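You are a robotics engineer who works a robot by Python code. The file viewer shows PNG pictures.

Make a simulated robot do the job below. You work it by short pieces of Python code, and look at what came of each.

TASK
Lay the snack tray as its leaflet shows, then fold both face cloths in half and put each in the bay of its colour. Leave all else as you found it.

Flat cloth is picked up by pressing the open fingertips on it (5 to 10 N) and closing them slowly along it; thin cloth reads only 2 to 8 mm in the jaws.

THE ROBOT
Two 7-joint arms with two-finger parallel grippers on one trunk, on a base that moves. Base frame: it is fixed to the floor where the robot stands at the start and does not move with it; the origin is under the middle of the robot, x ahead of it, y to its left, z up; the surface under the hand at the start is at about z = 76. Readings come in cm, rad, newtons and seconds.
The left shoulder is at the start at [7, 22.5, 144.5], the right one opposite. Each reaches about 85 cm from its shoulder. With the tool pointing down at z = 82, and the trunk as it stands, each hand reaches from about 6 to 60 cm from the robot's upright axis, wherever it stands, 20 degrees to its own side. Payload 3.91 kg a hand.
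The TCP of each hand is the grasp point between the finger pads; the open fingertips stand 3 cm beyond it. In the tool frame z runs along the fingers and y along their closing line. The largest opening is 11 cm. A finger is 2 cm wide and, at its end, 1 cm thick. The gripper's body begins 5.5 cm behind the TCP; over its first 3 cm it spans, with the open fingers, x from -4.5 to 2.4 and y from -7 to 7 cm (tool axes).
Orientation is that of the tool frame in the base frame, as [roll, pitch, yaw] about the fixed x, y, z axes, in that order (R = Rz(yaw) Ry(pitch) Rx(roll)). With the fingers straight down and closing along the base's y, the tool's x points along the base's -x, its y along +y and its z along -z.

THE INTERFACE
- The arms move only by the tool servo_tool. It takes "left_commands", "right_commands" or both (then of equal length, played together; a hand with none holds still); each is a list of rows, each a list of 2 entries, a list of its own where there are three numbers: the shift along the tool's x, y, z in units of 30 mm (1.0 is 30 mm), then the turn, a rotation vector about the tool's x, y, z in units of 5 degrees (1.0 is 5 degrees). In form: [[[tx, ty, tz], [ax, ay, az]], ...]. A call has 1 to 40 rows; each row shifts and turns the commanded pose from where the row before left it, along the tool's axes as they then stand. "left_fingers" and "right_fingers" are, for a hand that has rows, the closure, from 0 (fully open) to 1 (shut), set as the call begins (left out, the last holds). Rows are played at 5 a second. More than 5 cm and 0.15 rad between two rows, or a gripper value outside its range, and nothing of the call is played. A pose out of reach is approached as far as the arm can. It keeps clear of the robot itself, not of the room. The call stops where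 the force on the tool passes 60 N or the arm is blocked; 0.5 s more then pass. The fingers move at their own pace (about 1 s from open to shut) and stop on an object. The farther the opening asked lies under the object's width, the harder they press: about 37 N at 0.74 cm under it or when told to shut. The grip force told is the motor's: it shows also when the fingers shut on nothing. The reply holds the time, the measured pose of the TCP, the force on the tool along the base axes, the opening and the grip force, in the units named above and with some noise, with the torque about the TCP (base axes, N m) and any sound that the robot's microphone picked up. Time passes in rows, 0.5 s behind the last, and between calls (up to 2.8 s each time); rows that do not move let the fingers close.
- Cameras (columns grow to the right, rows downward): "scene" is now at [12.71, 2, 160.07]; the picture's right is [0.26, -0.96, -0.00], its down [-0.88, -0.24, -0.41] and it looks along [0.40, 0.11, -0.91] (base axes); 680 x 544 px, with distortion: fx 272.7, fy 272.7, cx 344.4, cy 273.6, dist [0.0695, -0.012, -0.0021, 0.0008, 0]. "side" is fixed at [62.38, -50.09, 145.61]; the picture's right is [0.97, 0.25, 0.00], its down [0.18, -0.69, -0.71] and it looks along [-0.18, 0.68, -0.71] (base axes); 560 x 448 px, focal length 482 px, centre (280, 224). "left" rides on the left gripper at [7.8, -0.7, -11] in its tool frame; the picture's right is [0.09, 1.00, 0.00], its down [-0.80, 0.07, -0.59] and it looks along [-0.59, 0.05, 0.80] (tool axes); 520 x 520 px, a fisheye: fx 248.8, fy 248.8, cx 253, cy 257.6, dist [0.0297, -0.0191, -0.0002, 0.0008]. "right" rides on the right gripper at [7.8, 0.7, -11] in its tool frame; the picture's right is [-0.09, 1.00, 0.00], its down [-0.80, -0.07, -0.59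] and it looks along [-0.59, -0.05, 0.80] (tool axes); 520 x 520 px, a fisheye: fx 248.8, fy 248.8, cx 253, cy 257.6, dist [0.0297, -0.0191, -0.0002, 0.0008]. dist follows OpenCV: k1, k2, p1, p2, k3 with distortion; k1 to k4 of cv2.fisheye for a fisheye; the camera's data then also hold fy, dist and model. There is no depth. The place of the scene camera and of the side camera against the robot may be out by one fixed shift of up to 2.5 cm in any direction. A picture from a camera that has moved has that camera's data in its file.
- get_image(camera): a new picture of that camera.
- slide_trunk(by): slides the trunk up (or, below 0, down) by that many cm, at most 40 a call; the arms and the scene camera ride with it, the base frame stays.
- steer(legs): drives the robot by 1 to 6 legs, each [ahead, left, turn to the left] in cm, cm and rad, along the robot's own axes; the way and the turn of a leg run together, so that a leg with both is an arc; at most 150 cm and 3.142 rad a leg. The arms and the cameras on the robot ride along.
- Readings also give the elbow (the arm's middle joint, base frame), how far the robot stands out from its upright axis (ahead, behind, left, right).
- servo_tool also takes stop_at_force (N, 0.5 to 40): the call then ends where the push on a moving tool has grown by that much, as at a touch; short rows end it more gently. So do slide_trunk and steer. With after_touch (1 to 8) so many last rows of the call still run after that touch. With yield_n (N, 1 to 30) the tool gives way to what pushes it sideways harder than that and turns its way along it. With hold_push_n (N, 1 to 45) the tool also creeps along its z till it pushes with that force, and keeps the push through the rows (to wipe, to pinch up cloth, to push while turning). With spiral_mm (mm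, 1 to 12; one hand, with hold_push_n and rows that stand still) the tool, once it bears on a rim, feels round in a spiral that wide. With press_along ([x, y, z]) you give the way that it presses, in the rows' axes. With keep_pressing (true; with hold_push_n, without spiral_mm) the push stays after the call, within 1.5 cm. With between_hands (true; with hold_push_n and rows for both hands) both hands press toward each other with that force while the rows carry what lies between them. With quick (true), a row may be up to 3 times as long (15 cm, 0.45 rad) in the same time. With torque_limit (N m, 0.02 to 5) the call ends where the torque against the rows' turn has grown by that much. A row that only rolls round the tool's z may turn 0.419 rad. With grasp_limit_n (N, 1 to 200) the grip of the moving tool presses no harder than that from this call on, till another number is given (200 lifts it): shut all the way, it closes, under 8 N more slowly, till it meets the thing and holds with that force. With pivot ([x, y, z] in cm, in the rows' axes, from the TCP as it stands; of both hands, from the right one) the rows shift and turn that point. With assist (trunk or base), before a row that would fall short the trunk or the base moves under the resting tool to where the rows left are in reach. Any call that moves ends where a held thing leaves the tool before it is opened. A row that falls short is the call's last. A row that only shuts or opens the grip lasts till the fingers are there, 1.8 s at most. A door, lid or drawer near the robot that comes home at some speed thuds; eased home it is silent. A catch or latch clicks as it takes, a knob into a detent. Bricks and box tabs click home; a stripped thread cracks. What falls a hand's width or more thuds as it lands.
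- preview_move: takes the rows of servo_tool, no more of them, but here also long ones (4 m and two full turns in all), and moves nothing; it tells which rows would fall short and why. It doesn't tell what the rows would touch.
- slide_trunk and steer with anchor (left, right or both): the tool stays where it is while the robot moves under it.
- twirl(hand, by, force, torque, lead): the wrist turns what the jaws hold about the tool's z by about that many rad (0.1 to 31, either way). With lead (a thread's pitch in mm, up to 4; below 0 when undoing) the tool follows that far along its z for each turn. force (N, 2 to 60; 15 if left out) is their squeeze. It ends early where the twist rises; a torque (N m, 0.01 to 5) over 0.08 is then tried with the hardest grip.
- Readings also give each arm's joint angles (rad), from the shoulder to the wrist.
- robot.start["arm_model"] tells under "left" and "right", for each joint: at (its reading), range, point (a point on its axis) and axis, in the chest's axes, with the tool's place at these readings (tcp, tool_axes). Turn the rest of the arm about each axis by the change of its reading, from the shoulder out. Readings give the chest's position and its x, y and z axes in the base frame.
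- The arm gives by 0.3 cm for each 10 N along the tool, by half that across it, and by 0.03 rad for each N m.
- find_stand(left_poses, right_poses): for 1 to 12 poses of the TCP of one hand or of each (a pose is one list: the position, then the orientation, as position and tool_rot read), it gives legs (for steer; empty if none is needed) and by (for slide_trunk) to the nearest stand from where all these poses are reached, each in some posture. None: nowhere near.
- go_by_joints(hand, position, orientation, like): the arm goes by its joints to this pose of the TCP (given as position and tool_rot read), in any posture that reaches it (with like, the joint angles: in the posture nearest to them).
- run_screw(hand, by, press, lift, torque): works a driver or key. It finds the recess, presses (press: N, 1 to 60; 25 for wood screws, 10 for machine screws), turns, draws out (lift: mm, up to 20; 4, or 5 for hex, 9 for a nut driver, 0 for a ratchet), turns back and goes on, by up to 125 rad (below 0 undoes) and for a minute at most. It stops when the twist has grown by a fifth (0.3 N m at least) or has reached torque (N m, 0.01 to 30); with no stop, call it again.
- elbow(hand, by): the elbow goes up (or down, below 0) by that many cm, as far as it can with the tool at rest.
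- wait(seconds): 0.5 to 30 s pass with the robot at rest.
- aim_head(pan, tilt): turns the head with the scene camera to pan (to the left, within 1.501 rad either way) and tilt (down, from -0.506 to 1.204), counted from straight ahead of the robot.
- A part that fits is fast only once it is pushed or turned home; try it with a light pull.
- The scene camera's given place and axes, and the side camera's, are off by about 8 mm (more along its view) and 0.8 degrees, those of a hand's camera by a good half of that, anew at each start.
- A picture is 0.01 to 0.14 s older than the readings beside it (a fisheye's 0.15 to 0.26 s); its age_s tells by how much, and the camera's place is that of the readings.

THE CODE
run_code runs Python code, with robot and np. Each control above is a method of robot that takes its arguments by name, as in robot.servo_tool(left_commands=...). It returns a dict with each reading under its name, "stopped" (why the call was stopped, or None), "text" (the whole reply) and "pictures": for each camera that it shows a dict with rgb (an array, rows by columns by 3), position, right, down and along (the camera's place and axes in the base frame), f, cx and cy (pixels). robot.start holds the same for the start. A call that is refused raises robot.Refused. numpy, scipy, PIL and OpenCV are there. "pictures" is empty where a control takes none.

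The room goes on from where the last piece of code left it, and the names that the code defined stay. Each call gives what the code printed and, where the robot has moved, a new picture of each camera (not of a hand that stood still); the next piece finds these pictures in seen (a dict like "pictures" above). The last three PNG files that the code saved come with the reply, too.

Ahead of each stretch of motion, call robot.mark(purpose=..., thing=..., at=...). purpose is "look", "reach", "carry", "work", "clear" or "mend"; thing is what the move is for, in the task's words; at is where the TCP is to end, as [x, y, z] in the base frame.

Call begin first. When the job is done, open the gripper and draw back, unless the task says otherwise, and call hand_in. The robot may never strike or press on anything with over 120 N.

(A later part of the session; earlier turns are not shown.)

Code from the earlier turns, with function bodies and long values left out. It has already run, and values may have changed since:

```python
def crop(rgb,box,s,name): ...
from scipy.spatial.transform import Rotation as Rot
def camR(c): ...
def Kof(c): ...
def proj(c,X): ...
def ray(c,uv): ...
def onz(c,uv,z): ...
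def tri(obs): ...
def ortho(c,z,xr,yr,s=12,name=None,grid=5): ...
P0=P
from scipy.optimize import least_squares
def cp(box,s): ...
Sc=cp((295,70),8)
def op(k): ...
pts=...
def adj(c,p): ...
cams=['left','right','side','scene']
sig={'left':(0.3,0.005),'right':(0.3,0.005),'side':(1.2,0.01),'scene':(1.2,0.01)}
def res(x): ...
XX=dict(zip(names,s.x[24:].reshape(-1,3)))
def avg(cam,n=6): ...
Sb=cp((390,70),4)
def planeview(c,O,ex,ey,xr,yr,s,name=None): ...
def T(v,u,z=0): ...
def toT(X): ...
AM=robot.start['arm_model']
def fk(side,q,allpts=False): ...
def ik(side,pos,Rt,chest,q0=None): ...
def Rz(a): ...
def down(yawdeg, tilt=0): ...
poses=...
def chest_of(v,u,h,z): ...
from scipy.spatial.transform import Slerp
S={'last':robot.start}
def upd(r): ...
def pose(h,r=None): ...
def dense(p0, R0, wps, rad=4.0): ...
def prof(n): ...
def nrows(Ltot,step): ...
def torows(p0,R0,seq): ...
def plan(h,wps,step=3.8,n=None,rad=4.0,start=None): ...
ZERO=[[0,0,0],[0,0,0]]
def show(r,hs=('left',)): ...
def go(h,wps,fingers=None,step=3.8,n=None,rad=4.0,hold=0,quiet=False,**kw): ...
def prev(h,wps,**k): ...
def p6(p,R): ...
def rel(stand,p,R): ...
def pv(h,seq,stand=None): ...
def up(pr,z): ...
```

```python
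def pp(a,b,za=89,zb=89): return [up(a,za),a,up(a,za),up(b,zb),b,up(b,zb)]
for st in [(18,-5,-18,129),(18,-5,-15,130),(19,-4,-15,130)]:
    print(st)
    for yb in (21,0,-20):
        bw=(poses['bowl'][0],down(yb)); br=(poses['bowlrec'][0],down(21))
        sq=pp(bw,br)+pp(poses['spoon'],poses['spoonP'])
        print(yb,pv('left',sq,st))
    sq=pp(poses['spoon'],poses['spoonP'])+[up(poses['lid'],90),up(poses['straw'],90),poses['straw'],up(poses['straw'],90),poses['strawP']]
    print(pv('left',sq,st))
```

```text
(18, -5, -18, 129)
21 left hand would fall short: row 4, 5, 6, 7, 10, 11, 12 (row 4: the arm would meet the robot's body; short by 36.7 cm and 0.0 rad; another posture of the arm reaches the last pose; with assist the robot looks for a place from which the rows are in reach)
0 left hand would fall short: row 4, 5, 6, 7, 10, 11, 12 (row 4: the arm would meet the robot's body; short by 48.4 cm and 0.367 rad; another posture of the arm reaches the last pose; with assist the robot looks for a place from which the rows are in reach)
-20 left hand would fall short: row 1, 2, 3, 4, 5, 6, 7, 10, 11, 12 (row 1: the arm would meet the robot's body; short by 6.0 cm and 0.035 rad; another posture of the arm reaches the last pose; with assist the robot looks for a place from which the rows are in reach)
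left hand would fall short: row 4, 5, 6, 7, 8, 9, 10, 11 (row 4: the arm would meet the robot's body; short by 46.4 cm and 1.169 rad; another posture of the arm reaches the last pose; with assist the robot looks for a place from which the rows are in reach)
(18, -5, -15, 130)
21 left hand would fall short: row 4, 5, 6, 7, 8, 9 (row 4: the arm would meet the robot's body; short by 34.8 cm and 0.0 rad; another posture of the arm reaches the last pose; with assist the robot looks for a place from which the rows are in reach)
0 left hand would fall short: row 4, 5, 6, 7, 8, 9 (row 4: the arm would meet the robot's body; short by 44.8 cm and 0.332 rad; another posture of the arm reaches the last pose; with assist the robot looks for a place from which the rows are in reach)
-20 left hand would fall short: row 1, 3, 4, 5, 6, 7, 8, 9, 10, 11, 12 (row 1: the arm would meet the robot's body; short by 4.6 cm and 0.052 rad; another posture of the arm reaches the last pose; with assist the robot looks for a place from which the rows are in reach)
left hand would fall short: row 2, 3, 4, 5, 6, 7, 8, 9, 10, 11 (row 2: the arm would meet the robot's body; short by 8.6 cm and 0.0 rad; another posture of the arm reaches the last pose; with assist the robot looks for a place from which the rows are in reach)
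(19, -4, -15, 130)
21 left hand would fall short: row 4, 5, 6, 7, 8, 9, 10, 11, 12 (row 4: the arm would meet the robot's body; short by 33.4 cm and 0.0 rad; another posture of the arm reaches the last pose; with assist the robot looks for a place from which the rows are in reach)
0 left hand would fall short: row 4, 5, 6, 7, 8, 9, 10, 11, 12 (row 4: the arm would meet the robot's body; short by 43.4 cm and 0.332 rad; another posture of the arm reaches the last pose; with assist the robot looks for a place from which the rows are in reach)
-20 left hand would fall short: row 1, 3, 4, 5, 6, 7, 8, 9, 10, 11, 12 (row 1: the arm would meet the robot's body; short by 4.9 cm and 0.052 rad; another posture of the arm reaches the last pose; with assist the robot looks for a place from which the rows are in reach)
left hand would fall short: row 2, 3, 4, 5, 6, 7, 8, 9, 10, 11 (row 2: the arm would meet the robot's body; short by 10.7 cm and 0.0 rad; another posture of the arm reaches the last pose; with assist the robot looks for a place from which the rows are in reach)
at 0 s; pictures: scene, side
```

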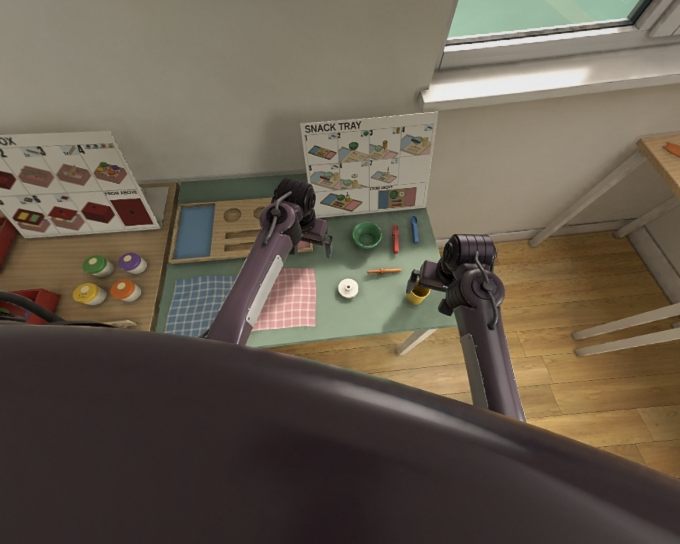

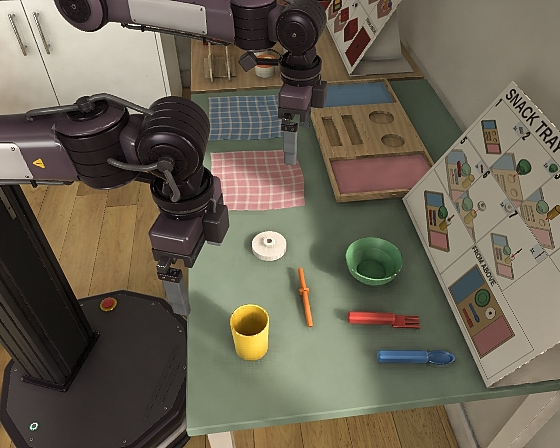

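```python
def jac(side,q):
    m=AM[side]; R=np.eye(3); t=np.zeros(3); ax=[];ps=[]
    for i in range(7):
        a=np.array(m['axis'][i]); a=a/np.linalg.norm(a); p=np.array(m['point'][i])
        ps.append(R@p+t); ax.append(R@a)
        Ri=Rot.from_rotvec(a*(q[i]-m['at'][i])).as_matrix(); t=R@(p-Ri@p)+t; R=R@Ri
    tcp=R@np.array(m['tcp'])+t; Rt=R@np.array(m['tool_axes']).T
    J=np.array([np.r_[np.cross(a,tcp-p)/100,a*0.3] for a,p in zip(ax,ps)]).T
    return tcp,Rt,J,ps
def sim(side,seq,chest,q,verbose=True,sub=1):
    q=np.array(q,float); rg=np.array(AM[side]['range']); cp_,cR=chest; out=[]
    for (p,R) in seq:
        p=cR.T@(p-cp_); R=cR.T@R; p0,R0,_,_=jac(side,q); sl=Slerp([0,1],Rot.from_matrix([R0,R]))
        n=int(max(np.linalg.norm(p-p0)/2,Rot.from_matrix(R@R0.T).magnitude()/.07))+1; mn=99
        for k in range(1,n+1):
            pt=p0+(p-p0)*k/n; Rt=sl(k/n).as_matrix()
            for it in range(4):
                a,b,J,ps=jac(side,q); e=np.r_[(pt-a)/100,0.3*Rot.from_matrix(Rt@b.T).as_rotvec()]
                q=np.clip(q+J.T@np.linalg.solve(J@J.T+1e-5*np.eye(6),e),rg[:,0],rg[:,1])
            mn=min(mn,abs(ps[3][1]))
        out.append(q.copy())
        if verbose: print('   q',q,'elbow',ps[3],'min|y| %.1f'%mn,'err %.2f'%(np.linalg.norm(e)*100))
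    return out
ch0=(np.array(robot.start['chest position']),np.eye(3))
sim('right',[(np.array([42.2,-13.6,97])*(1-t)+t*np.array([40,-36,103]),down(-10*t)) for t in np.linspace(.2,1,5)],ch0,AM['right']['at'])
st=(18,-5,-15,130)
bw=(poses['bowl'][0],down(21)); br=(poses['bowlrec'][0],down(21))
sq=pp(bw,br)+pp(poses['spoon'],poses['spoonP'])
sim('left',sq,chest_of(*st),AM['left']['at']);
```

```text
q [-0.1   0.02 -0.13  1.8   0.03 -1.71  0.14] elbow [  5.61 -22.77 -30.01] min|y| 22.7 err 0.00
   q [-0.12  0.   -0.    1.86  0.02 -1.74  0.06] elbow [  4.98 -22.61 -29.99] min|y| 22.6 err 0.00
   q [-0.12 -0.01  0.13  1.89  0.01 -1.77 -0.03] elbow [  5.01 -22.36 -29.99] min|y| 22.4 err 0.00
   q [-0.1  -0.03  0.26  1.9  -0.   -1.81 -0.12] elbow [  5.69 -22.29 -30.02] min|y| 22.3 err 0.00
   q [-0.05 -0.02  0.39  1.9  -0.   -1.84 -0.21] elbow [  6.91 -22.64 -30.03] min|y| 22.4 err 0.00
   q [ 0.01  0.07 -0.24  1.85  0.27 -1.85  0.6 ] elbow [  8.99  24.24 -29.87] min|y| 22.3 err 0.00
   q [-0.03  0.02 -0.2   1.64  0.27 -1.61  0.56] elbow [  7.81  22.57 -30.  ] min|y| 22.6 err 0.00
   q [ 0.01  0.08 -0.24  1.85  0.28 -1.86  0.6 ] elbow [  9.    24.27 -29.87] min|y| 23.0 err 0.00
   q [ 0.13  0.29  1.06  1.46  0.1  -1.79 -0.55] elbow [ 11.35  32.83 -27.77] min|y| 23.6 err 0.00
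   q [ 0.14  0.27  1.08  1.28  0.09 -1.58 -0.56] elbow [ 11.54  32.25 -27.95] min|y| 32.2 err 0.00
   q [ 0.13  0.29  1.06  1.46  0.1  -1.79 -0.56] elbow [ 11.34  32.83 -27.77] min|y| 32.3 err 0.00
   q [ 0.41 -0.13 -0.44  1.32  0.34 -1.76  0.75] elbow [ 20.09  17.68 -26.38] min|y| 17.7 err 0.00
   q [ 0.4  -0.2  -0.35  1.01  0.3  -1.44  0.73] elbow [ 19.67  15.9  -26.21] min|y| 15.9 err 0.00
   q [ 0.41 -0.13 -0.44  1.32  0.35 -1.76  0.74] elbow [ 20.11  17.69 -26.37] min|y| 16.2 err 0.00
   q [ 0.1   0.01  1.28  1.8  -0.34 -1.85 -1.9 ] elbow [ 10.18  24.81 -29.71] min|y| 18.8 err 0.00
   q [ 0.01  0.02  1.23  1.57 -0.33 -1.6  -1.84] elbow [  7.69  24.88 -29.9 ] min|y| 24.6 err 0.00
   q [ 0.1   0.01  1.28  1.8  -0.35 -1.86 -1.89] elbow [ 10.23  24.8  -29.71] min|y| 24.6 err 0.00
at 0 s; pictures: none, as the robot has not moved
```

```python
import re,itertools
def short(t):
    m=re.search(r'row ([\d, ]+) \(row \d+: ([^;]*);\s*short by ([\d.]+)',t)
    return 'ok' if 'every row' in t else (m.group(1)[:8]+'|'+m.group(2)[-12:]+'|'+m.group(3) if m else t)
def mid(y,v=69,u=6,z=89): return (T(v,u,z),down(y))
def carry(a,b,ym,z=88,v=69): return [up(a,z),a,up(a,z),mid(ym,v,z=z+1),up(b,z),b,up(b,z)]
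for st in itertools.product([10,13],[-9,-6],[-20,-12],[122,126]):
    gap=np.hypot(33.5-st[0],-35.5-st[1])-28.3
    o=[]
    o.append(short(pv('left',carry((poses['bowl'][0],down(0)),(poses['bowlrec'][0],down(35)),20),st)))
    o.append(short(pv('left',carry(poses['spoon'],poses['spoonP'],-20,z=85),st)))
    o.append(short(pv('left',carry(poses['lid'],(T(78.5,21,86),down(21)),20,z=89),st)))
    print(st,'%.1f'%gap,o)
```

```text
(10, -9, -20, 122) 7.1 ["1, 2, 3,|robot's body|11.0", "4, 5, 6,|robot's body|26.9", "1, 2, 3,|robot's body|17.8"]
(10, -9, -20, 126) 7.1 ["1, 2, 3,|robot's body|6.8", "4, 5, 6,|robot's body|23.4", "1, 4, 5,|robot's body|10.7"]
(10, -9, -12, 122) 7.1 ["1, 2, 3,|robot's body|9.8", "4, 5, 6,|robot's body|24.6", "1, 2, 3,|robot's body|15.9"]
(10, -9, -12, 126) 7.1 ["1, 3, 4,|robot's body|4.9", "4, 5, 6,|robot's body|22.2", "1, 4, 5,|robot's body|8.5"]
(10, -6, -20, 122) 9.4 ["1, 2, 3,|robot's body|10.4", "4, 5, 6,|robot's body|24.3", "1, 2, 4,|robot's body|15.5"]
(10, -6, -20, 126) 9.4 ["1, 3, 4,|robot's body|5.4", "4, 5, 6,|robot's body|22.0", "4, 5, 6,|robot's body|25.7"]
(10, -6, -12, 122) 9.4 ["1, 2, 3,|robot's body|8.7", "4, 5, 6,|robot's body|23.2", "1, 2, 3,|robot's body|14.0"]
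(10, -6, -12, 126) 9.4 ["1, 3, 4,|robot's body|3.0", "4, 5, 6,|robot's body|19.8", "4, 5, 6,|robot's body|23.7"]
(13, -9, -20, 122) 5.2 ["1, 2, 3,|robot's body|10.8", "4, 5, 6,|robot's body|27.1", "1, 2, 3,|robot's body|18.0"]
(13, -9, -20, 126) 5.2 ["1, 2, 3,|robot's body|6.9", "4, 5, 6,|robot's body|23.4", "4, 5, 6,|robot's body|24.7"]
(13, -9, -12, 122) 5.2 ["1, 2, 3,|robot's body|9.8", "4, 5, 6,|robot's body|25.7", "1, 2, 4,|robot's body|16.6"]
(13, -9, -12, 126) 5.2 ["1, 3, 4,|robot's body|4.9", "4, 5, 6,|robot's body|22.2", "4, 5, 6,|robot's body|24.0"]
(13, -6, -20, 122) 7.6 ["1, 2, 3,|robot's body|10.0", "4, 5, 6,|robot's body|24.6", "1, 3, 4,|robot's body|14.0"]
(13, -6, -20, 126) 7.6 ["1, 3, 4,|robot's body|5.0", "4, 5, 6,|robot's body|22.1", "4, 5, 6,|robot's body|22.6"]
(13, -6, -12, 122) 7.6 ["1, 2, 3,|robot's body|8.9", "4, 5, 6,|robot's body|23.3", "1, 3, 4,|robot's body|13.5"]
(13, -6, -12, 126) 7.6 ["1, 3, 4,|robot's body|2.8", "4, 5, 6,|robot's body|20.9", "4, 5, 6,|robot's body|21.5"]
at 0 s; pictures: scene, side
```

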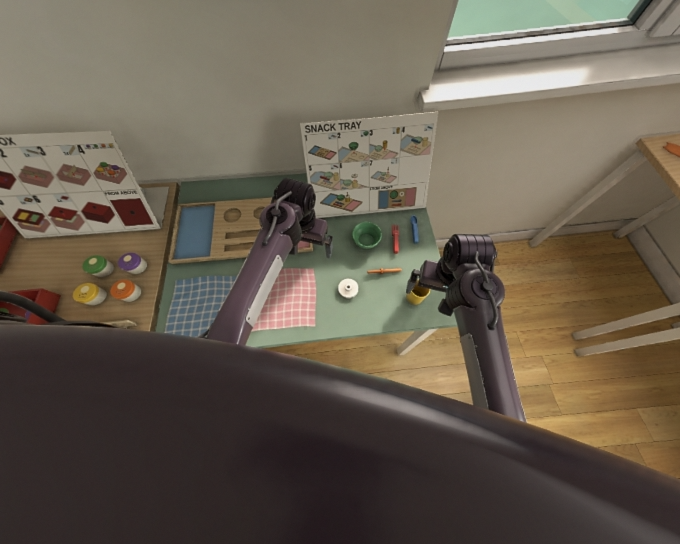

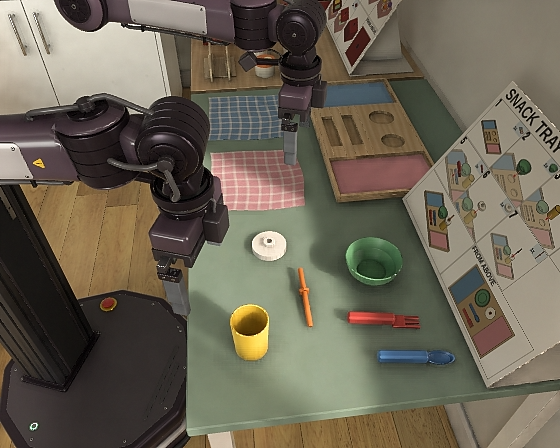

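```python
def carry(a,b,z=88,v=69): return [up(a,z),a,up(a,z),up(b,z),b,up(b,z)]
for st in itertools.product([16,19],[-8,-5],[-22,-14],[133,136]):
    gap=np.hypot(33.5-st[0],-35.5-st[1])-28.3
    o=[]
    o.append(short(pv('left',carry((poses['bowl'][0],down(0)),(poses['bowlrec'][0],down(21))),st)))
    o.append(short(pv('left',carry(poses['spoon'],poses['spoonP'],z=85),st)))
    o.append(short(pv('left',carry(poses['lid'],(T(78.5,21,86),down(21)),z=90),st)))
    print(st,'%.1f'%gap,o)
```

```text
(16, -8, -22, 133) 4.3 ["4, 5, 6|robot's body|43.6", "4|robot's body|38.1", "4, 5, 6|robot's body|34.9"]
(16, -8, -22, 136) 4.3 ["4|robot's body|29.9", 'ok', "4|robot's body|33.9"]
(16, -8, -14, 133) 4.3 ["4, 5, 6|robot's body|38.6", "4, 5, 6|robot's body|36.9", "4, 5, 6|robot's body|33.9"]
(16, -8, -14, 136) 4.3 ['ok', 'ok', "4, 5, 6|robot's body|25.8"]
(16, -5, -22, 133) 6.9 ["4, 5, 6|robot's body|38.5", "4, 5, 6|robot's body|36.8", "4, 5, 6|robot's body|31.9"]
(16, -5, -22, 136) 6.9 ["4|robot's body|24.7", 'ok', "4, 5, 6|robot's body|26.1"]
(16, -5, -14, 133) 6.9 ["4, 5, 6|robot's body|34.5", "4, 5, 6|robot's body|35.7", "4, 5, 6|robot's body|32.8"]
(16, -5, -14, 136) 6.9 ['ok', 'ok', "4, 5, 6|robot's body|26.0"]
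(19, -8, -22, 133) 2.8 ["4, 5, 6|robot's body|43.6", "4|robot's body|30.8", "4, 5, 6|robot's body|34.0"]
(19, -8, -22, 136) 2.8 ['ok', 'ok', "4|robot's body|32.6"]
(19, -8, -14, 133) 2.8 ["4, 5, 6|robot's body|39.8", "4|robot's body|23.3", "4, 5, 6|robot's body|29.9"]
(19, -8, -14, 136) 2.8 ["4|robot's body|25.8", 'ok', "4, 5, 6|robot's body|23.1"]
(19, -5, -22, 133) 5.5 ["4, 5, 6|robot's body|39.1", "4|robot's body|28.6", "4, 5, 6|robot's body|27.9"]
(19, -5, -22, 136) 5.5 ['ok', 'ok', 'ok']
(19, -5, -14, 133) 5.5 ["4, 5, 6|robot's body|34.8", "4, 5, 6|robot's body|34.9", "4, 5, 6|robot's body|29.9"]
(19, -5, -14, 136) 5.5 ["4|robot's body|19.9", 'ok', "4, 5, 6|robot's body|21.6"]
at 0 s; pictures: scene, side
```

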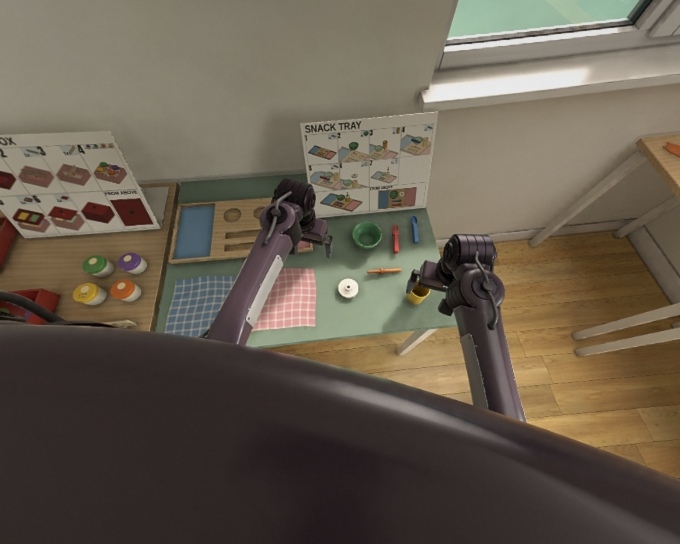

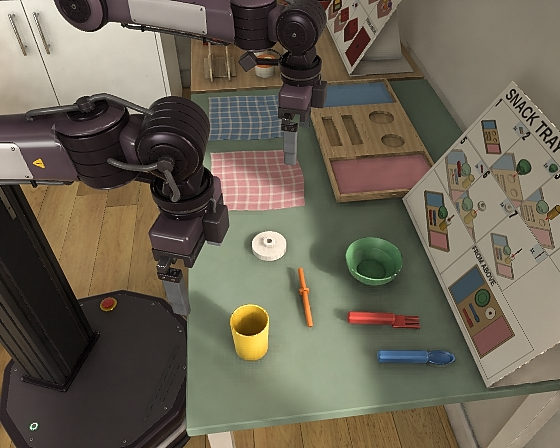

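```python
for st in itertools.product([19],[-5.5],[-20,-15],[137,138,139]):
    o=[]
    o.append(short(pv('left',carry((poses['bowl'][0],down(0)),(poses['bowlrec'][0],down(21))),st)))
    o.append(short(pv('left',carry(poses['spoon'],poses['spoonP'],z=85),st)))
    o.append(short(pv('left',carry(poses['lid'],(T(78.5,21,86),down(21)),z=90),st)))
    o.append(short(pv('left',[up(poses['lid'],88),(T(50.8,-12,86),down(70,-20)),up(poses['straw'],84),poses['straw'],up(poses['straw'],86),(T(62,0,94),down(66,0)),poses['strawP'],up(poses['strawP'],93)],st)))
    print(st,o)
print(pv('right',[(np.array([30,-36,100.]),down(-60))]),pv('right',[(np.array([30,-36,96.]),down(-25))]))
```

```text
(19, -5.5, -20, 137) ['ok', 'ok', 'ok', "2, 3, 4,|robot's body|2.9"]
(19, -5.5, -20, 138) ['ok', 'ok', 'ok', "2, 3, 4,|robot's body|3.8"]
(19, -5.5, -20, 139) ['ok', 'ok', "4|robot's body|32.6", "2, 3, 6,|robot's body|3.3"]
(19, -5.5, -15, 137) ['ok', 'ok', 'ok', "2, 3, 4,|robot's body|2.0"]
(19, -5.5, -15, 138) ['ok', 'ok', 'ok', "2, 3, 4,|robot's body|3.1"]
(19, -5.5, -15, 139) ['ok', 'ok', 'ok', "2, 3, 6,|robot's body|3.3"]
every row is in reach right hand would fall short: row 1 (row 1: the arm would meet the robot's body; short by 0.9 cm and 0.017 rad; another posture of the arm reaches the last pose; with assist the robot looks for a place from which the rows are in reach)
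at 0 s; pictures: scene, side
```

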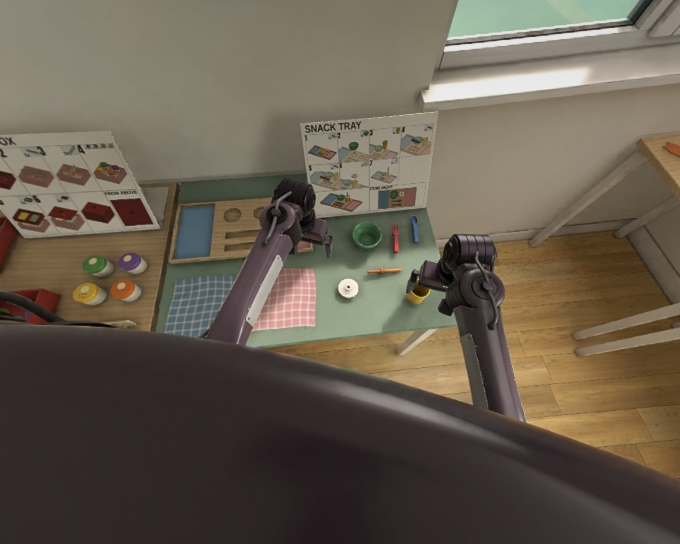

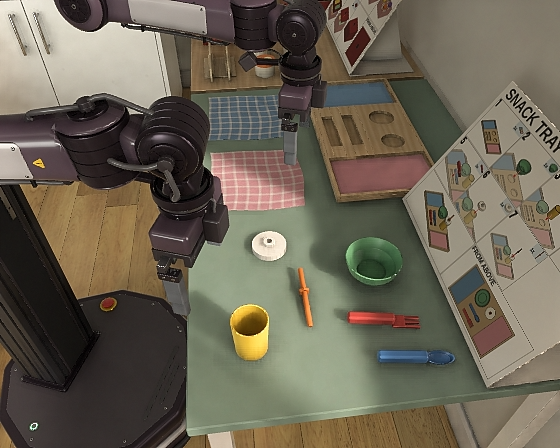

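```python
robot.mark(purpose='clear',thing='right hand, out of the way of the snack tray parts',at=[30,-36,100])
r=go('right',[([30,-36,100],down(-60))])
robot.mark(purpose='reach',thing='bowl',at=[71,10,88.5])
r=upd(robot.steer(legs=[[19.5,3.0,-0.262]])); print(r['text'])
r=upd(robot.slide_trunk(by=-6.3)); show(r,('left','right')); print(r['robot x, y, heading'],toT(r['robot x, y, heading']))
```

```text
t 3.2 stopped None
right T [ 15.03 -44.44 100.09] rpy [-180.    -0.1  120.1] F [0.1, -0.8, 1.2] M [0.01, 0.02, 0.01] w 11.01 g 0.3 q [-0.372, -0.098, 0.382, 2.096, 0.356, -1.724, 0.302]
["right joints allow a turn about the tool's z of: [3.142, 0.0]"] chest z 144.49
clock: 5.5
left_position: [71.39, 8.62, 94.93]
left_tool_rot: [3.141, -0.005, 2.881]
left_force: [0.1, -0.3, -0.1]
left_moment: [0.01, 0.0, 0.02]
left_width: 10.99
left_gripper_force: 0.1
left_joint angles: [0.087, -0.003, -0.024, 1.518, -0.031, -1.606, 0.056]
left_elbow: [36.11, 19.05, 114.67]
right_position: [39.16, -42.12, 100.01]
right_tool_rot: [-3.14, -0.003, 1.838]
right_force: [-1.1, 0.5, -0.6]
right_moment: [0.0, 0.03, 0.0]
right_width: 11.01
right_gripper_force: 0.0
right_joint angles: [-0.372, -0.098, 0.38, 2.094, 0.356, -1.724, 0.302]
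right_elbow: [12.21, -18.47, 115.79]
trunk travel left (down, up): [-94.0, 0.0]
robot x, y, heading: [19.39, 0.25, -0.257]
stands out: [52.5, 26.5, 28.2, 41.3]
chest position: [19.98, 0.35, 144.43]
chest axes: [[0.9662, -0.2579, -0.0036], [0.2579, 0.9662, 0.0003], [0.0034, -0.0013, 1.0]]
head pan, tilt: [0.265, 1.141]
t 6.8 stopped None
left T [ 69.4  -17.58  88.61] rpy [180.   -0.2 165.2] F [0.2, 0.1, 0.2] M [0.01, 0.0, 0.01] w 10.99 g 0.0 q [0.089, -0.003, -0.028, 1.518, -0.009, -1.607, 0.038]
right T [ 21.4  -53.28  93.74] rpy [-180.    -0.2  105.3] F [0.2, 0.4, 0.1] M [0.0, 0.01, 0.02] w 11.01 g 0.1 q [-0.372, -0.096, 0.38, 2.094, 0.36, -1.726, 0.3]
[] chest z 138.25
[19.39, 0.25, -0.257] [18.19 -6.72 -0.26]
at 7 s; pictures: scene, right, left, side
```

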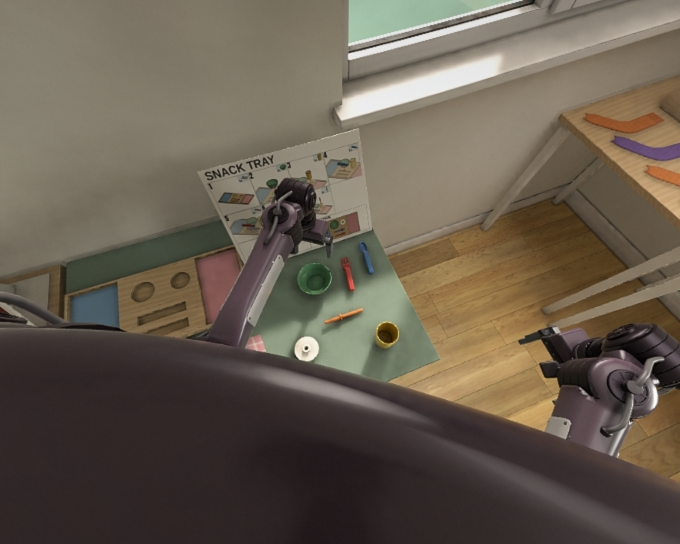

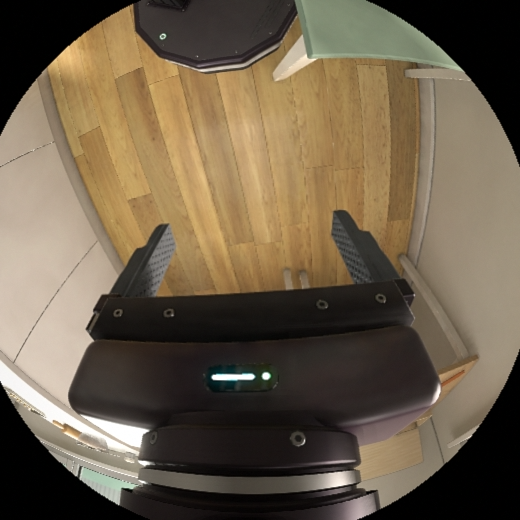

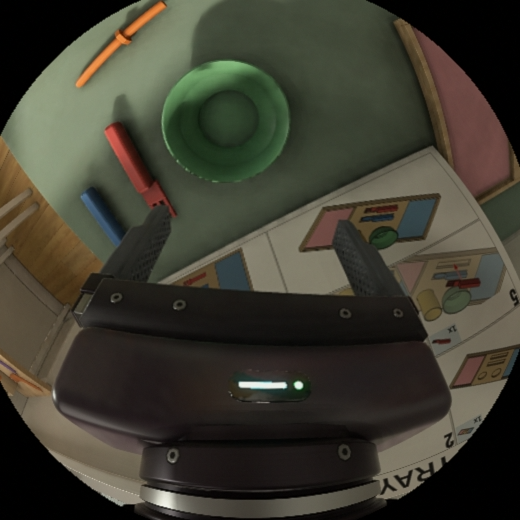

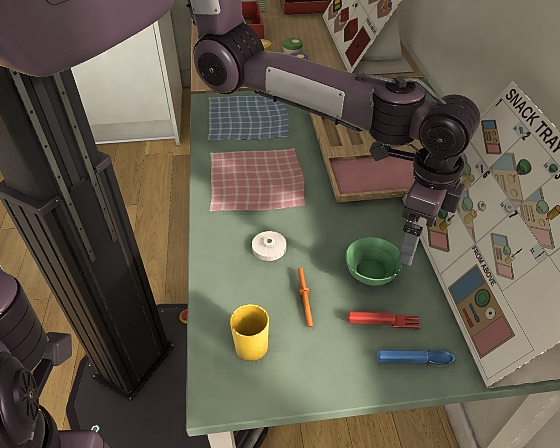

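```python
P1=dict(seen); R1=S['last']
crop(P1['left']['rgb'],(60,0,320,260),5,'a.png')
crop(P1['left']['rgb'],(290,0,520,300),4.5,'b.png')
crop(P1['scene']['rgb'],(50,210,450,390),3.5,'c.png')
def toolcam(c,h,r):
    p,R=pose(h,r); d=dict(c); d['position']=R.T@(np.array(c['position'])-p)
    for k in('right','down','along'): d[k]=R.T@np.array(c[k])
    return d
tc=toolcam(P1['left'],'left',R1); print({k:tc[k] for k in('position','right','down','along')})
for y in(-5.5,5.5):
    for x in(-1,1): print(x,y,proj(tc,[x,y,3]))
```

```text
{'position': array([  7.75,  -0.49, -11.2 ]), 'right': array([0.08, 1.  , 0.  ]), 'down': array([-0.8 ,  0.07, -0.6 ]), 'along': array([-0.59,  0.05,  0.8 ])}
-1 -5.5 [169.31 231.5 ]
1 -5.5 [166.62 204.9 ]
-1 5.5 [327.96 242.91]
1 5.5 [335.15 217.7 ]
at 7 s; pictures: a.png, b.png, c.png
```

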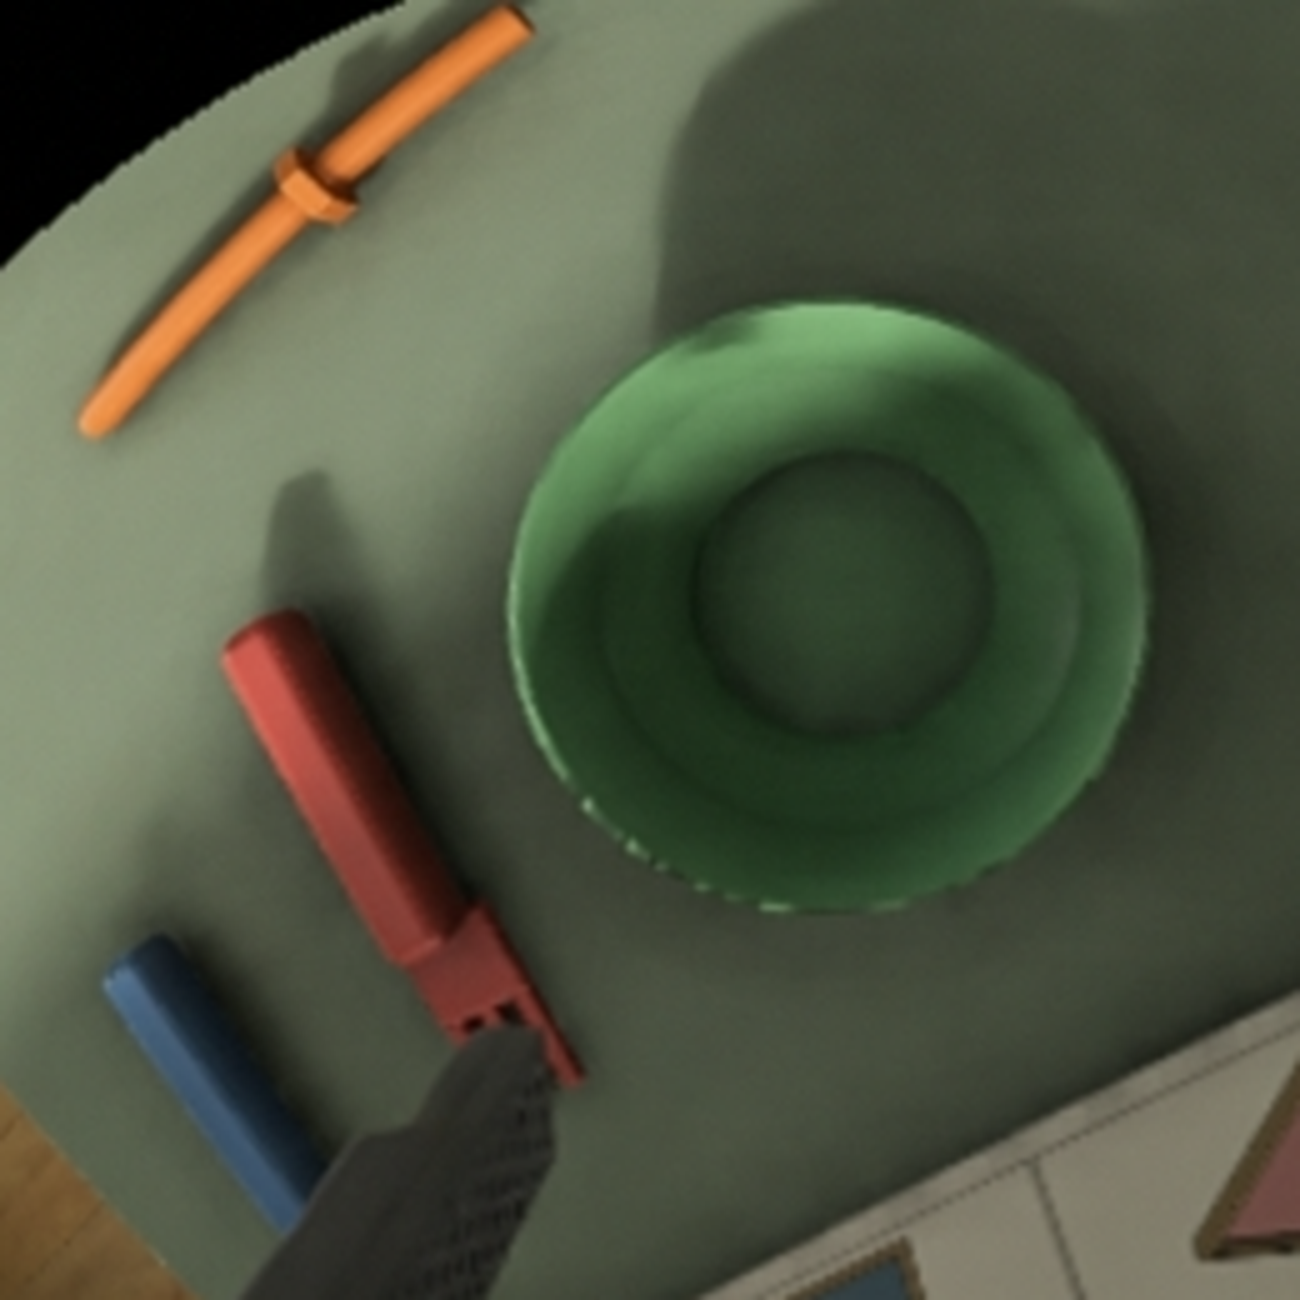

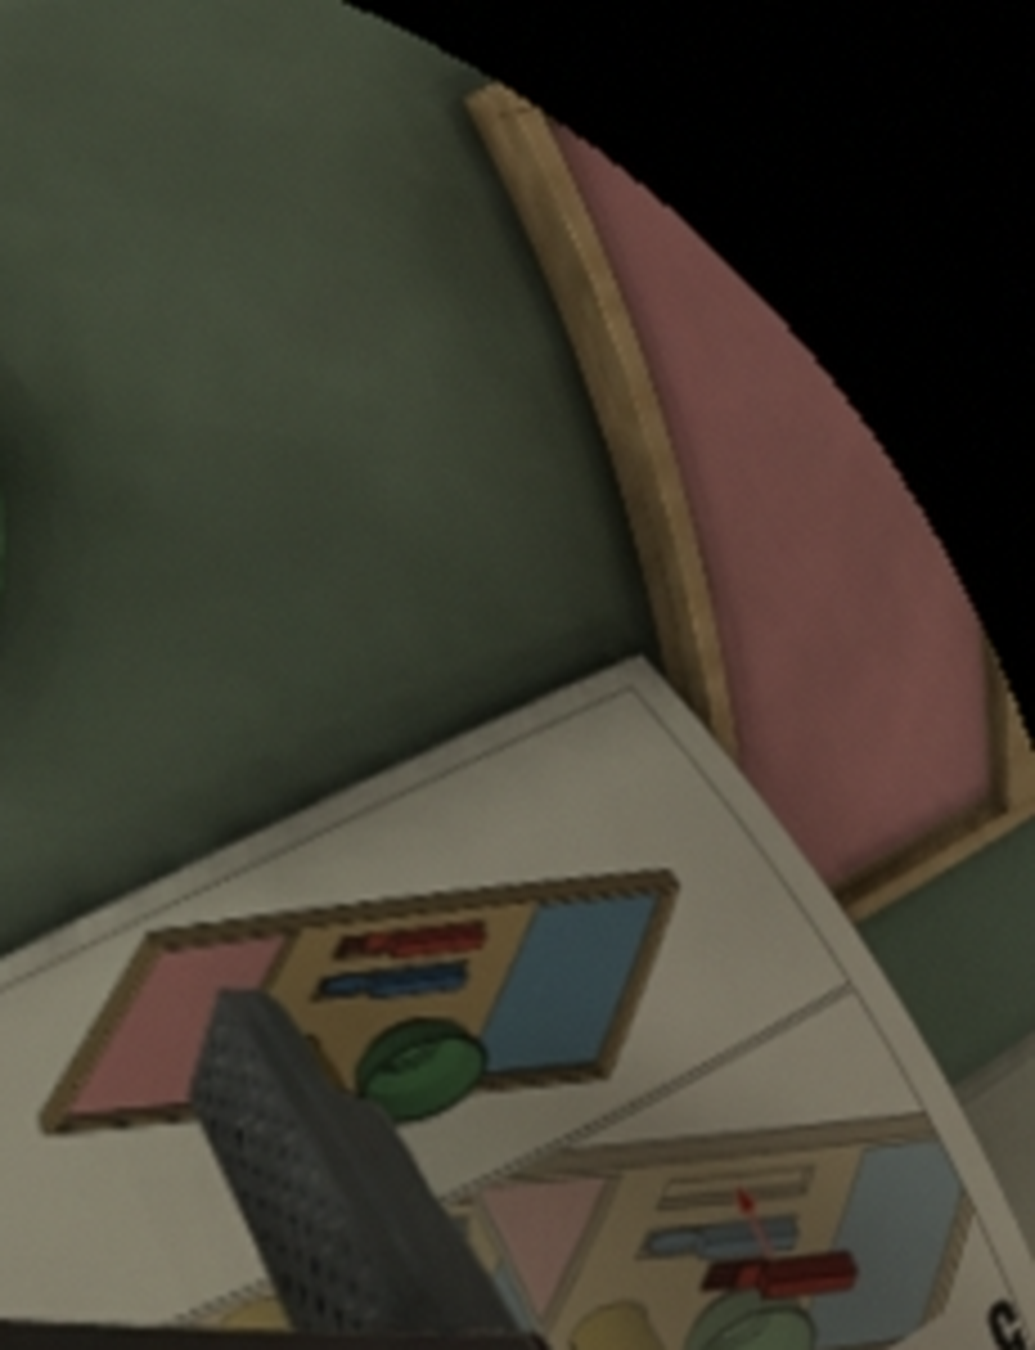

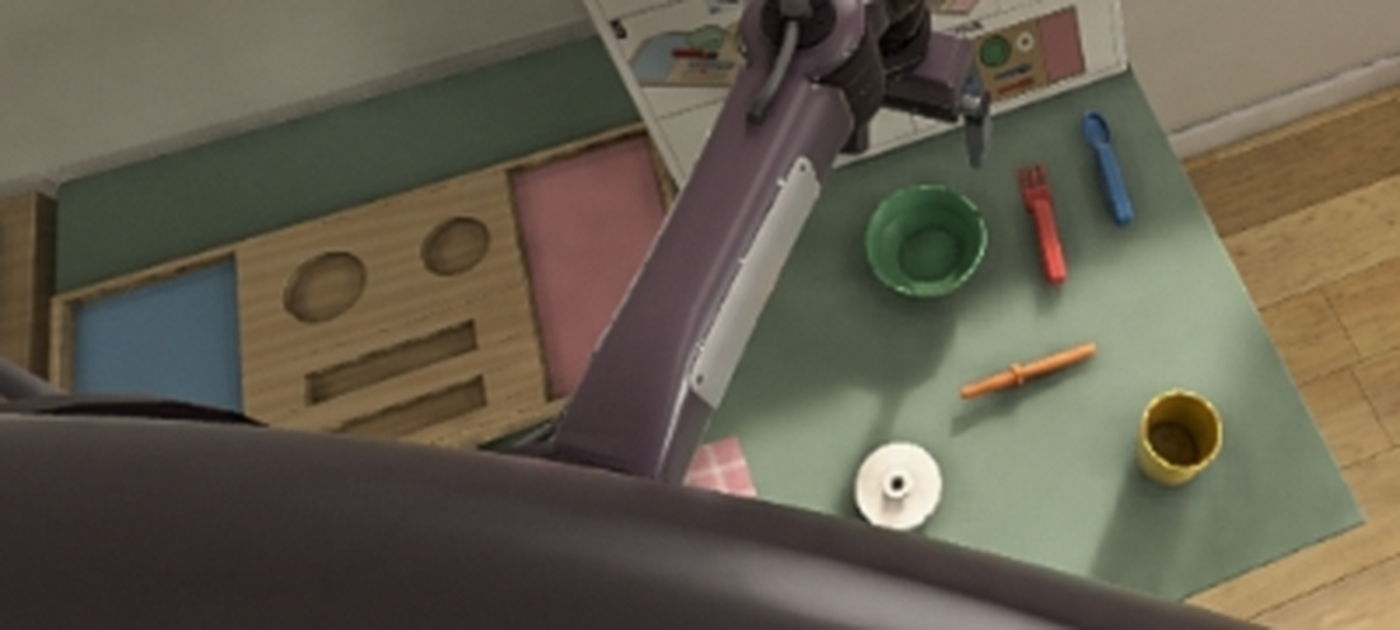

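```python
for i in range(4):
    r=robot.get_image(camera='left'); c=r['pictures']['left']; print(c['position'],np.round(c['along'],4).tolist(),r.get('left_position'),list(r.keys())[:4])
crop(P1['left']['rgb'],(140,190,200,250),14,'a.png'); crop(P1['left']['rgb'],(315,205,375,265),14,'b.png')
```

```text
[63.5   9.95 99.83] [0.5837, -0.1024, -0.8054] None ['stopped', 'text', 'taken', 'pictures']
[63.5   9.95 99.83] [0.5837, -0.1024, -0.8054] None ['stopped', 'text', 'taken', 'pictures']
[63.5   9.95 99.83] [0.5837, -0.1024, -0.8054] None ['stopped', 'text', 'taken', 'pictures']
[63.5   9.95 99.83] [0.5837, -0.1024, -0.8054] None ['stopped', 'text', 'taken', 'pictures']
at 7 s; pictures: a.png, b.png
```

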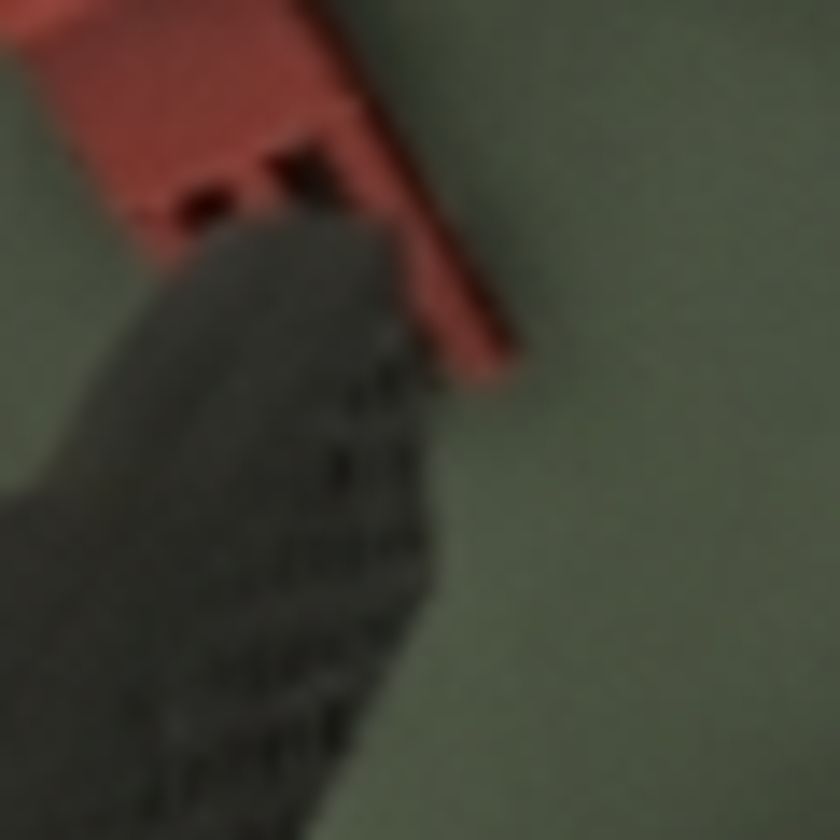

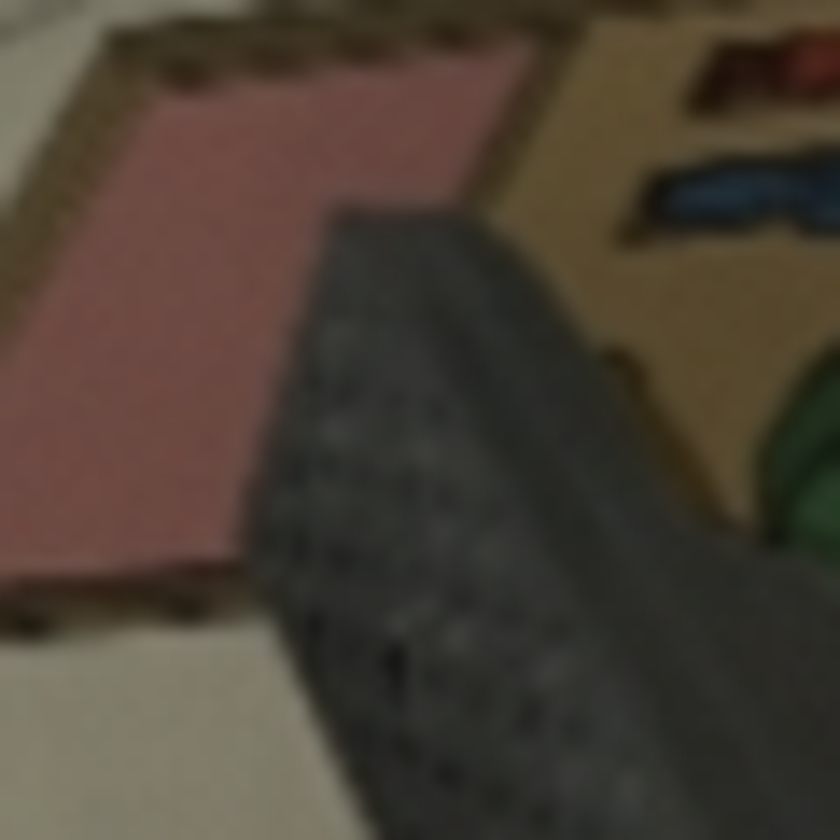

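```python
REL={'left':[],'right':[]}
def logrel(r,pics=None):
    pics=pics or r.get('pictures') or {}
    for h in REL:
        if h in pics and h+'_position' in r:
            d=toolcam(pics[h],h,r); REL[h].append((d['position'],camR(d)))
logrel(robot.start); logrel(R1,P1)
def upd(r):
    if 'left_position' in r: S['last']=r; logrel(r)
    return r
NOM={'left':np.array([7.8,-.7,-11]),'right':np.array([7.8,.7,-11])}
def nomcam(h):
    d=dict(P0[h]); R=Rot.from_matrix([x[1] for x in REL[h]]).mean().as_matrix()
    m=np.mean([x[0] for x in REL[h]],0)
    d['position']=np.clip(m,NOM[h]-.05,NOM[h]+.05); d['right'],d['down'],d['along']=R; return d
def adj2(c,p):
    c=dict(c); R=camR(c); c['position']=np.array(c['position'])+p[:3]@R
    c['right'],c['down'],c['along']=Rot.from_rotvec(p[3:6]).as_matrix()@R; return c
OBS={n:[(k,P0[k],uv) for k,uv in d.items()] for n,d in pts.items()}
for n in('slot1NL','slot2NL'): OBS[n]=[o for o in OBS[n] if o[0]!='scene']
def add(n,k,c,uv): OBS.setdefault(n,[]).append((k,c,tuple(uv)))
A=cp((60,0),5); B=cp((290,0),4.5); Cc=cp((50,210),3.5)
add('strawL','left',P1['left'],A(519,17)); add('strawR','left',P1['left'],A(92,428)); add('collar','left',P1['left'],A(317,188))
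add('bowltop','left',P1['left'],A(829,604))
add('leafBL','left',P1['left'],B(642,655)); add('leafBL','side',P0['side'],Sb(48,517))
add('pbayFL','left',P1['left'],B(1010,812)); add('pbayFL','side',P0['side'],Sc(1032,648)); add('pbayFL','scene',P1['scene'],Cc(507,170))
for n,xy in dict(lidhole=(897,485),strawL=(962,393),strawR=(1096,348),collar=(1018,374),bowltop=(926,240),cuptop=(1181,431),bowlrec=(325,286),pinkFR=(736,437),tabNR=(1364,521),bbayFR=(236,253),slot2NL=(307,405),slot2NR=(476,351),pbayNL=(550,402)).items(): add(n,'scene',P1['scene'],Cc(*xy))
add('cuprec','scene',P1['scene'],Cc(455,246)); add('cuprec','side',P0['side'],Sc(783,563))
FT={'left':[((1,-1),(167.7,204.9)),((-1,-1),(170.6,231.3)),((1,1),(338.3,219.3)),((-1,1),(331.9,243.8))]}
CAL={}
def BA(verbose=True):
    global XX
    names=[n for n in OBS if len(OBS[n])>1]
    X0=np.array([tri([(c,uv) for k,c,uv in OBS[n]])[0] for n in names])
    NC={h:nomcam(h) for h in FT}
    def res(x):
        X=x[26:].reshape(-1,3); r=[]; cache={}
        for n,Xi in zip(names,X):
            for k,c,uv in OBS[n]:
                if id(c) not in cache: i=cams.index(k); cache[id(c)]=adj2(c,x[6*i:6*i+6])
                r+=list((proj(cache[id(c)],Xi)-uv)/0.5)
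        for h in FT:
            i=cams.index(h); c=adj2(NC[h],x[6*i:6*i+6])
            for (sx,sy),uv in FT[h]: r+=list((proj(c,[sx*x[24],sy*5.5,x[25]])-uv)/0.5)
        r+=[(x[24]-1)/.1,(x[25]-3)/.1]
        for i,k in enumerate(cams): r+=list(x[6*i:6*i+3]/sig[k][0])+list(x[6*i+3:6*i+6]/sig[k][1])
        return np.array(r)
    s=least_squares(res,np.r_[np.zeros(24),1,3,X0.ravel()],loss='soft_l1',max_nfev=30)
    for i,k in enumerate(cams): CAL[k]=s.x[6*i:6*i+6]; print(k,CAL[k][:3],np.degrees(CAL[k][3:]))
    print('cost',s.cost,'tip',s.x[24:26])
    XX=dict(zip(names,s.x[26:].reshape(-1,3)))
    if verbose:
        for n in names: print(n,toT(XX[n]),' '.join('%s:%.1f'%(k[:2],np.linalg.norm(proj(adj2(c,CAL[k]),XX[n])-uv)) for k,c,uv in OBS[n]))
def cal(k,c=None): return adj2(c or seen[k],CAL[k])
BA()
c=cal('left',P1['left'])
rim=[A(*p) for p in[(508,610),(1151,590),(830,298),(830,911),(585,408),(1070,395),(590,808),(1090,785)]]
def circfit(pts3):
    p=np.array(pts3); A_=np.c_[2*p[:,:2],np.ones(len(p))]; s=np.linalg.lstsq(A_,(p[:,:2]**2).sum(1),rcond=None)[0]
    r=np.sqrt(s[2]+s[0]**2+s[1]**2); return np.r_[s[:2],p[:,2].mean()],r,np.std(np.hypot(*(p[:,:2]-s[:2]).T))
ce,rr,e=circfit([onz(c,uv,XX['bowltop'][2]) for uv in rim]); print(toT(ce),rr,e)
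```

```text
left [-0.13  0.19 -0.16] [ 0.11 -0.35  0.2 ]
right [ 0.22  0.04 -0.96] [-0.12  0.05 -0.03]
side [0.37 0.97 0.56] [ 0.18 -0.1  -0.16]
scene [ 0.16 -0.31  0.93] [-0.23 -0.46 -0.1 ]
cost 42.94115780346554 tip [0.97 2.68]
lidhole [45.62 -8.03 77.99] le:0.2 ri:0.2 si:0.1 sc:0.4 sc:0.5
strawL [ 50.5  -14.99  77.47] le:0.3 ri:0.2 si:0.1 sc:0.6 le:0.2 sc:0.4
strawR [ 50.52 -26.5   76.56] le:0.4 ri:0.4 si:0.6 sc:0.4 le:0.5 sc:0.8
collar [ 50.55 -19.74  77.06] le:0.2 si:0.6 sc:0.2 le:0.2 sc:0.3
pinkFR [54.03  2.76 76.28] le:0.1 ri:0.3 si:0.8 sc:0.4 sc:0.3
pinkNR [34.43  3.45 76.14] le:0.3 ri:0.3 sc:0.2
pinkFL [54.55 22.2  76.5 ] le:0.1 ri:0.1
pinkNL [35.13 23.2  75.98] le:0.4 si:1.5
blueFL [53.65 46.86 76.31] si:0.6 sc:2.0
tabNR [ 30.7  -41.29  74.94] ri:0.3 si:0.1 sc:0.7
pbayNR [61.61  3.42 78.01] le:0.4 si:0.5 sc:0.3
pbayNL [61.42 15.15 78.24] le:0.2 si:0.2 ri:0.1 sc:0.3
bowlrec [77.48 30.14 77.99] le:0.5 si:0.4 sc:0.5 sc:0.3
slot1NL [62.65 31.75 78.33] le:0.5 si:0.4
slot2NL [67.55 31.83 78.34] le:0.2 si:0.1 sc:0.3
slot1NR [62.72 19.55 78.24] le:0.1 si:0.1
slot2NR [67.63 19.62 78.16] le:0.4 si:0.0 sc:0.8
bbayFR [83.33 36.71 77.78] le:0.4 si:0.6 sc:0.1 sc:1.1
bbayFL [83.37 48.38 77.77] le:0.3 si:1.6 sc:0.4
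cuptop [ 40.65 -28.79  83.42] ri:0.2 si:0.3 sc:0.2
bowltop [ 63.28 -16.29  80.  ] si:0.2 sc:0.4 le:0.2 sc:0.5
leafBR [ 74.7  -40.24  77.02] si:0.1 sc:0.2
leafBL [73.4   0.08 79.16] le:0.3 si:3.4
pbayFL [83.29 15.03 78.42] le:0.5 si:0.4 sc:0.6
cuprec [77.43 20.12 78.26] sc:0.0 si:0.0
[ 63.34 -16.42  80.  ] 5.049952446484327 0.02022821725156509
at 7 s; pictures: none, as the robot has not moved
```

```python
bowlc=ce.copy()
robot.mark(purpose='reach',thing='bowl',at=[*bowlc[:2],80.5])
r=go('left',[([*bowlc[:2],84.8],down(-5))],step=2.5)
```

```text
t 9.1 stopped None
left T [ 63.45 -16.23  84.97] rpy [-179.9   -0.1  174.6] F [-0.2, 0.0, -0.1] M [0.0, -0.01, -0.01] w 10.99 g 0.1 q [-0.086, 0.003, -0.122, 1.599, 0.099, -1.511, 0.192]
["left joints allow a turn about the tool's z of: [5.236, -2.269]"] chest z 138.25
at 9 s; pictures: scene, left, side
```

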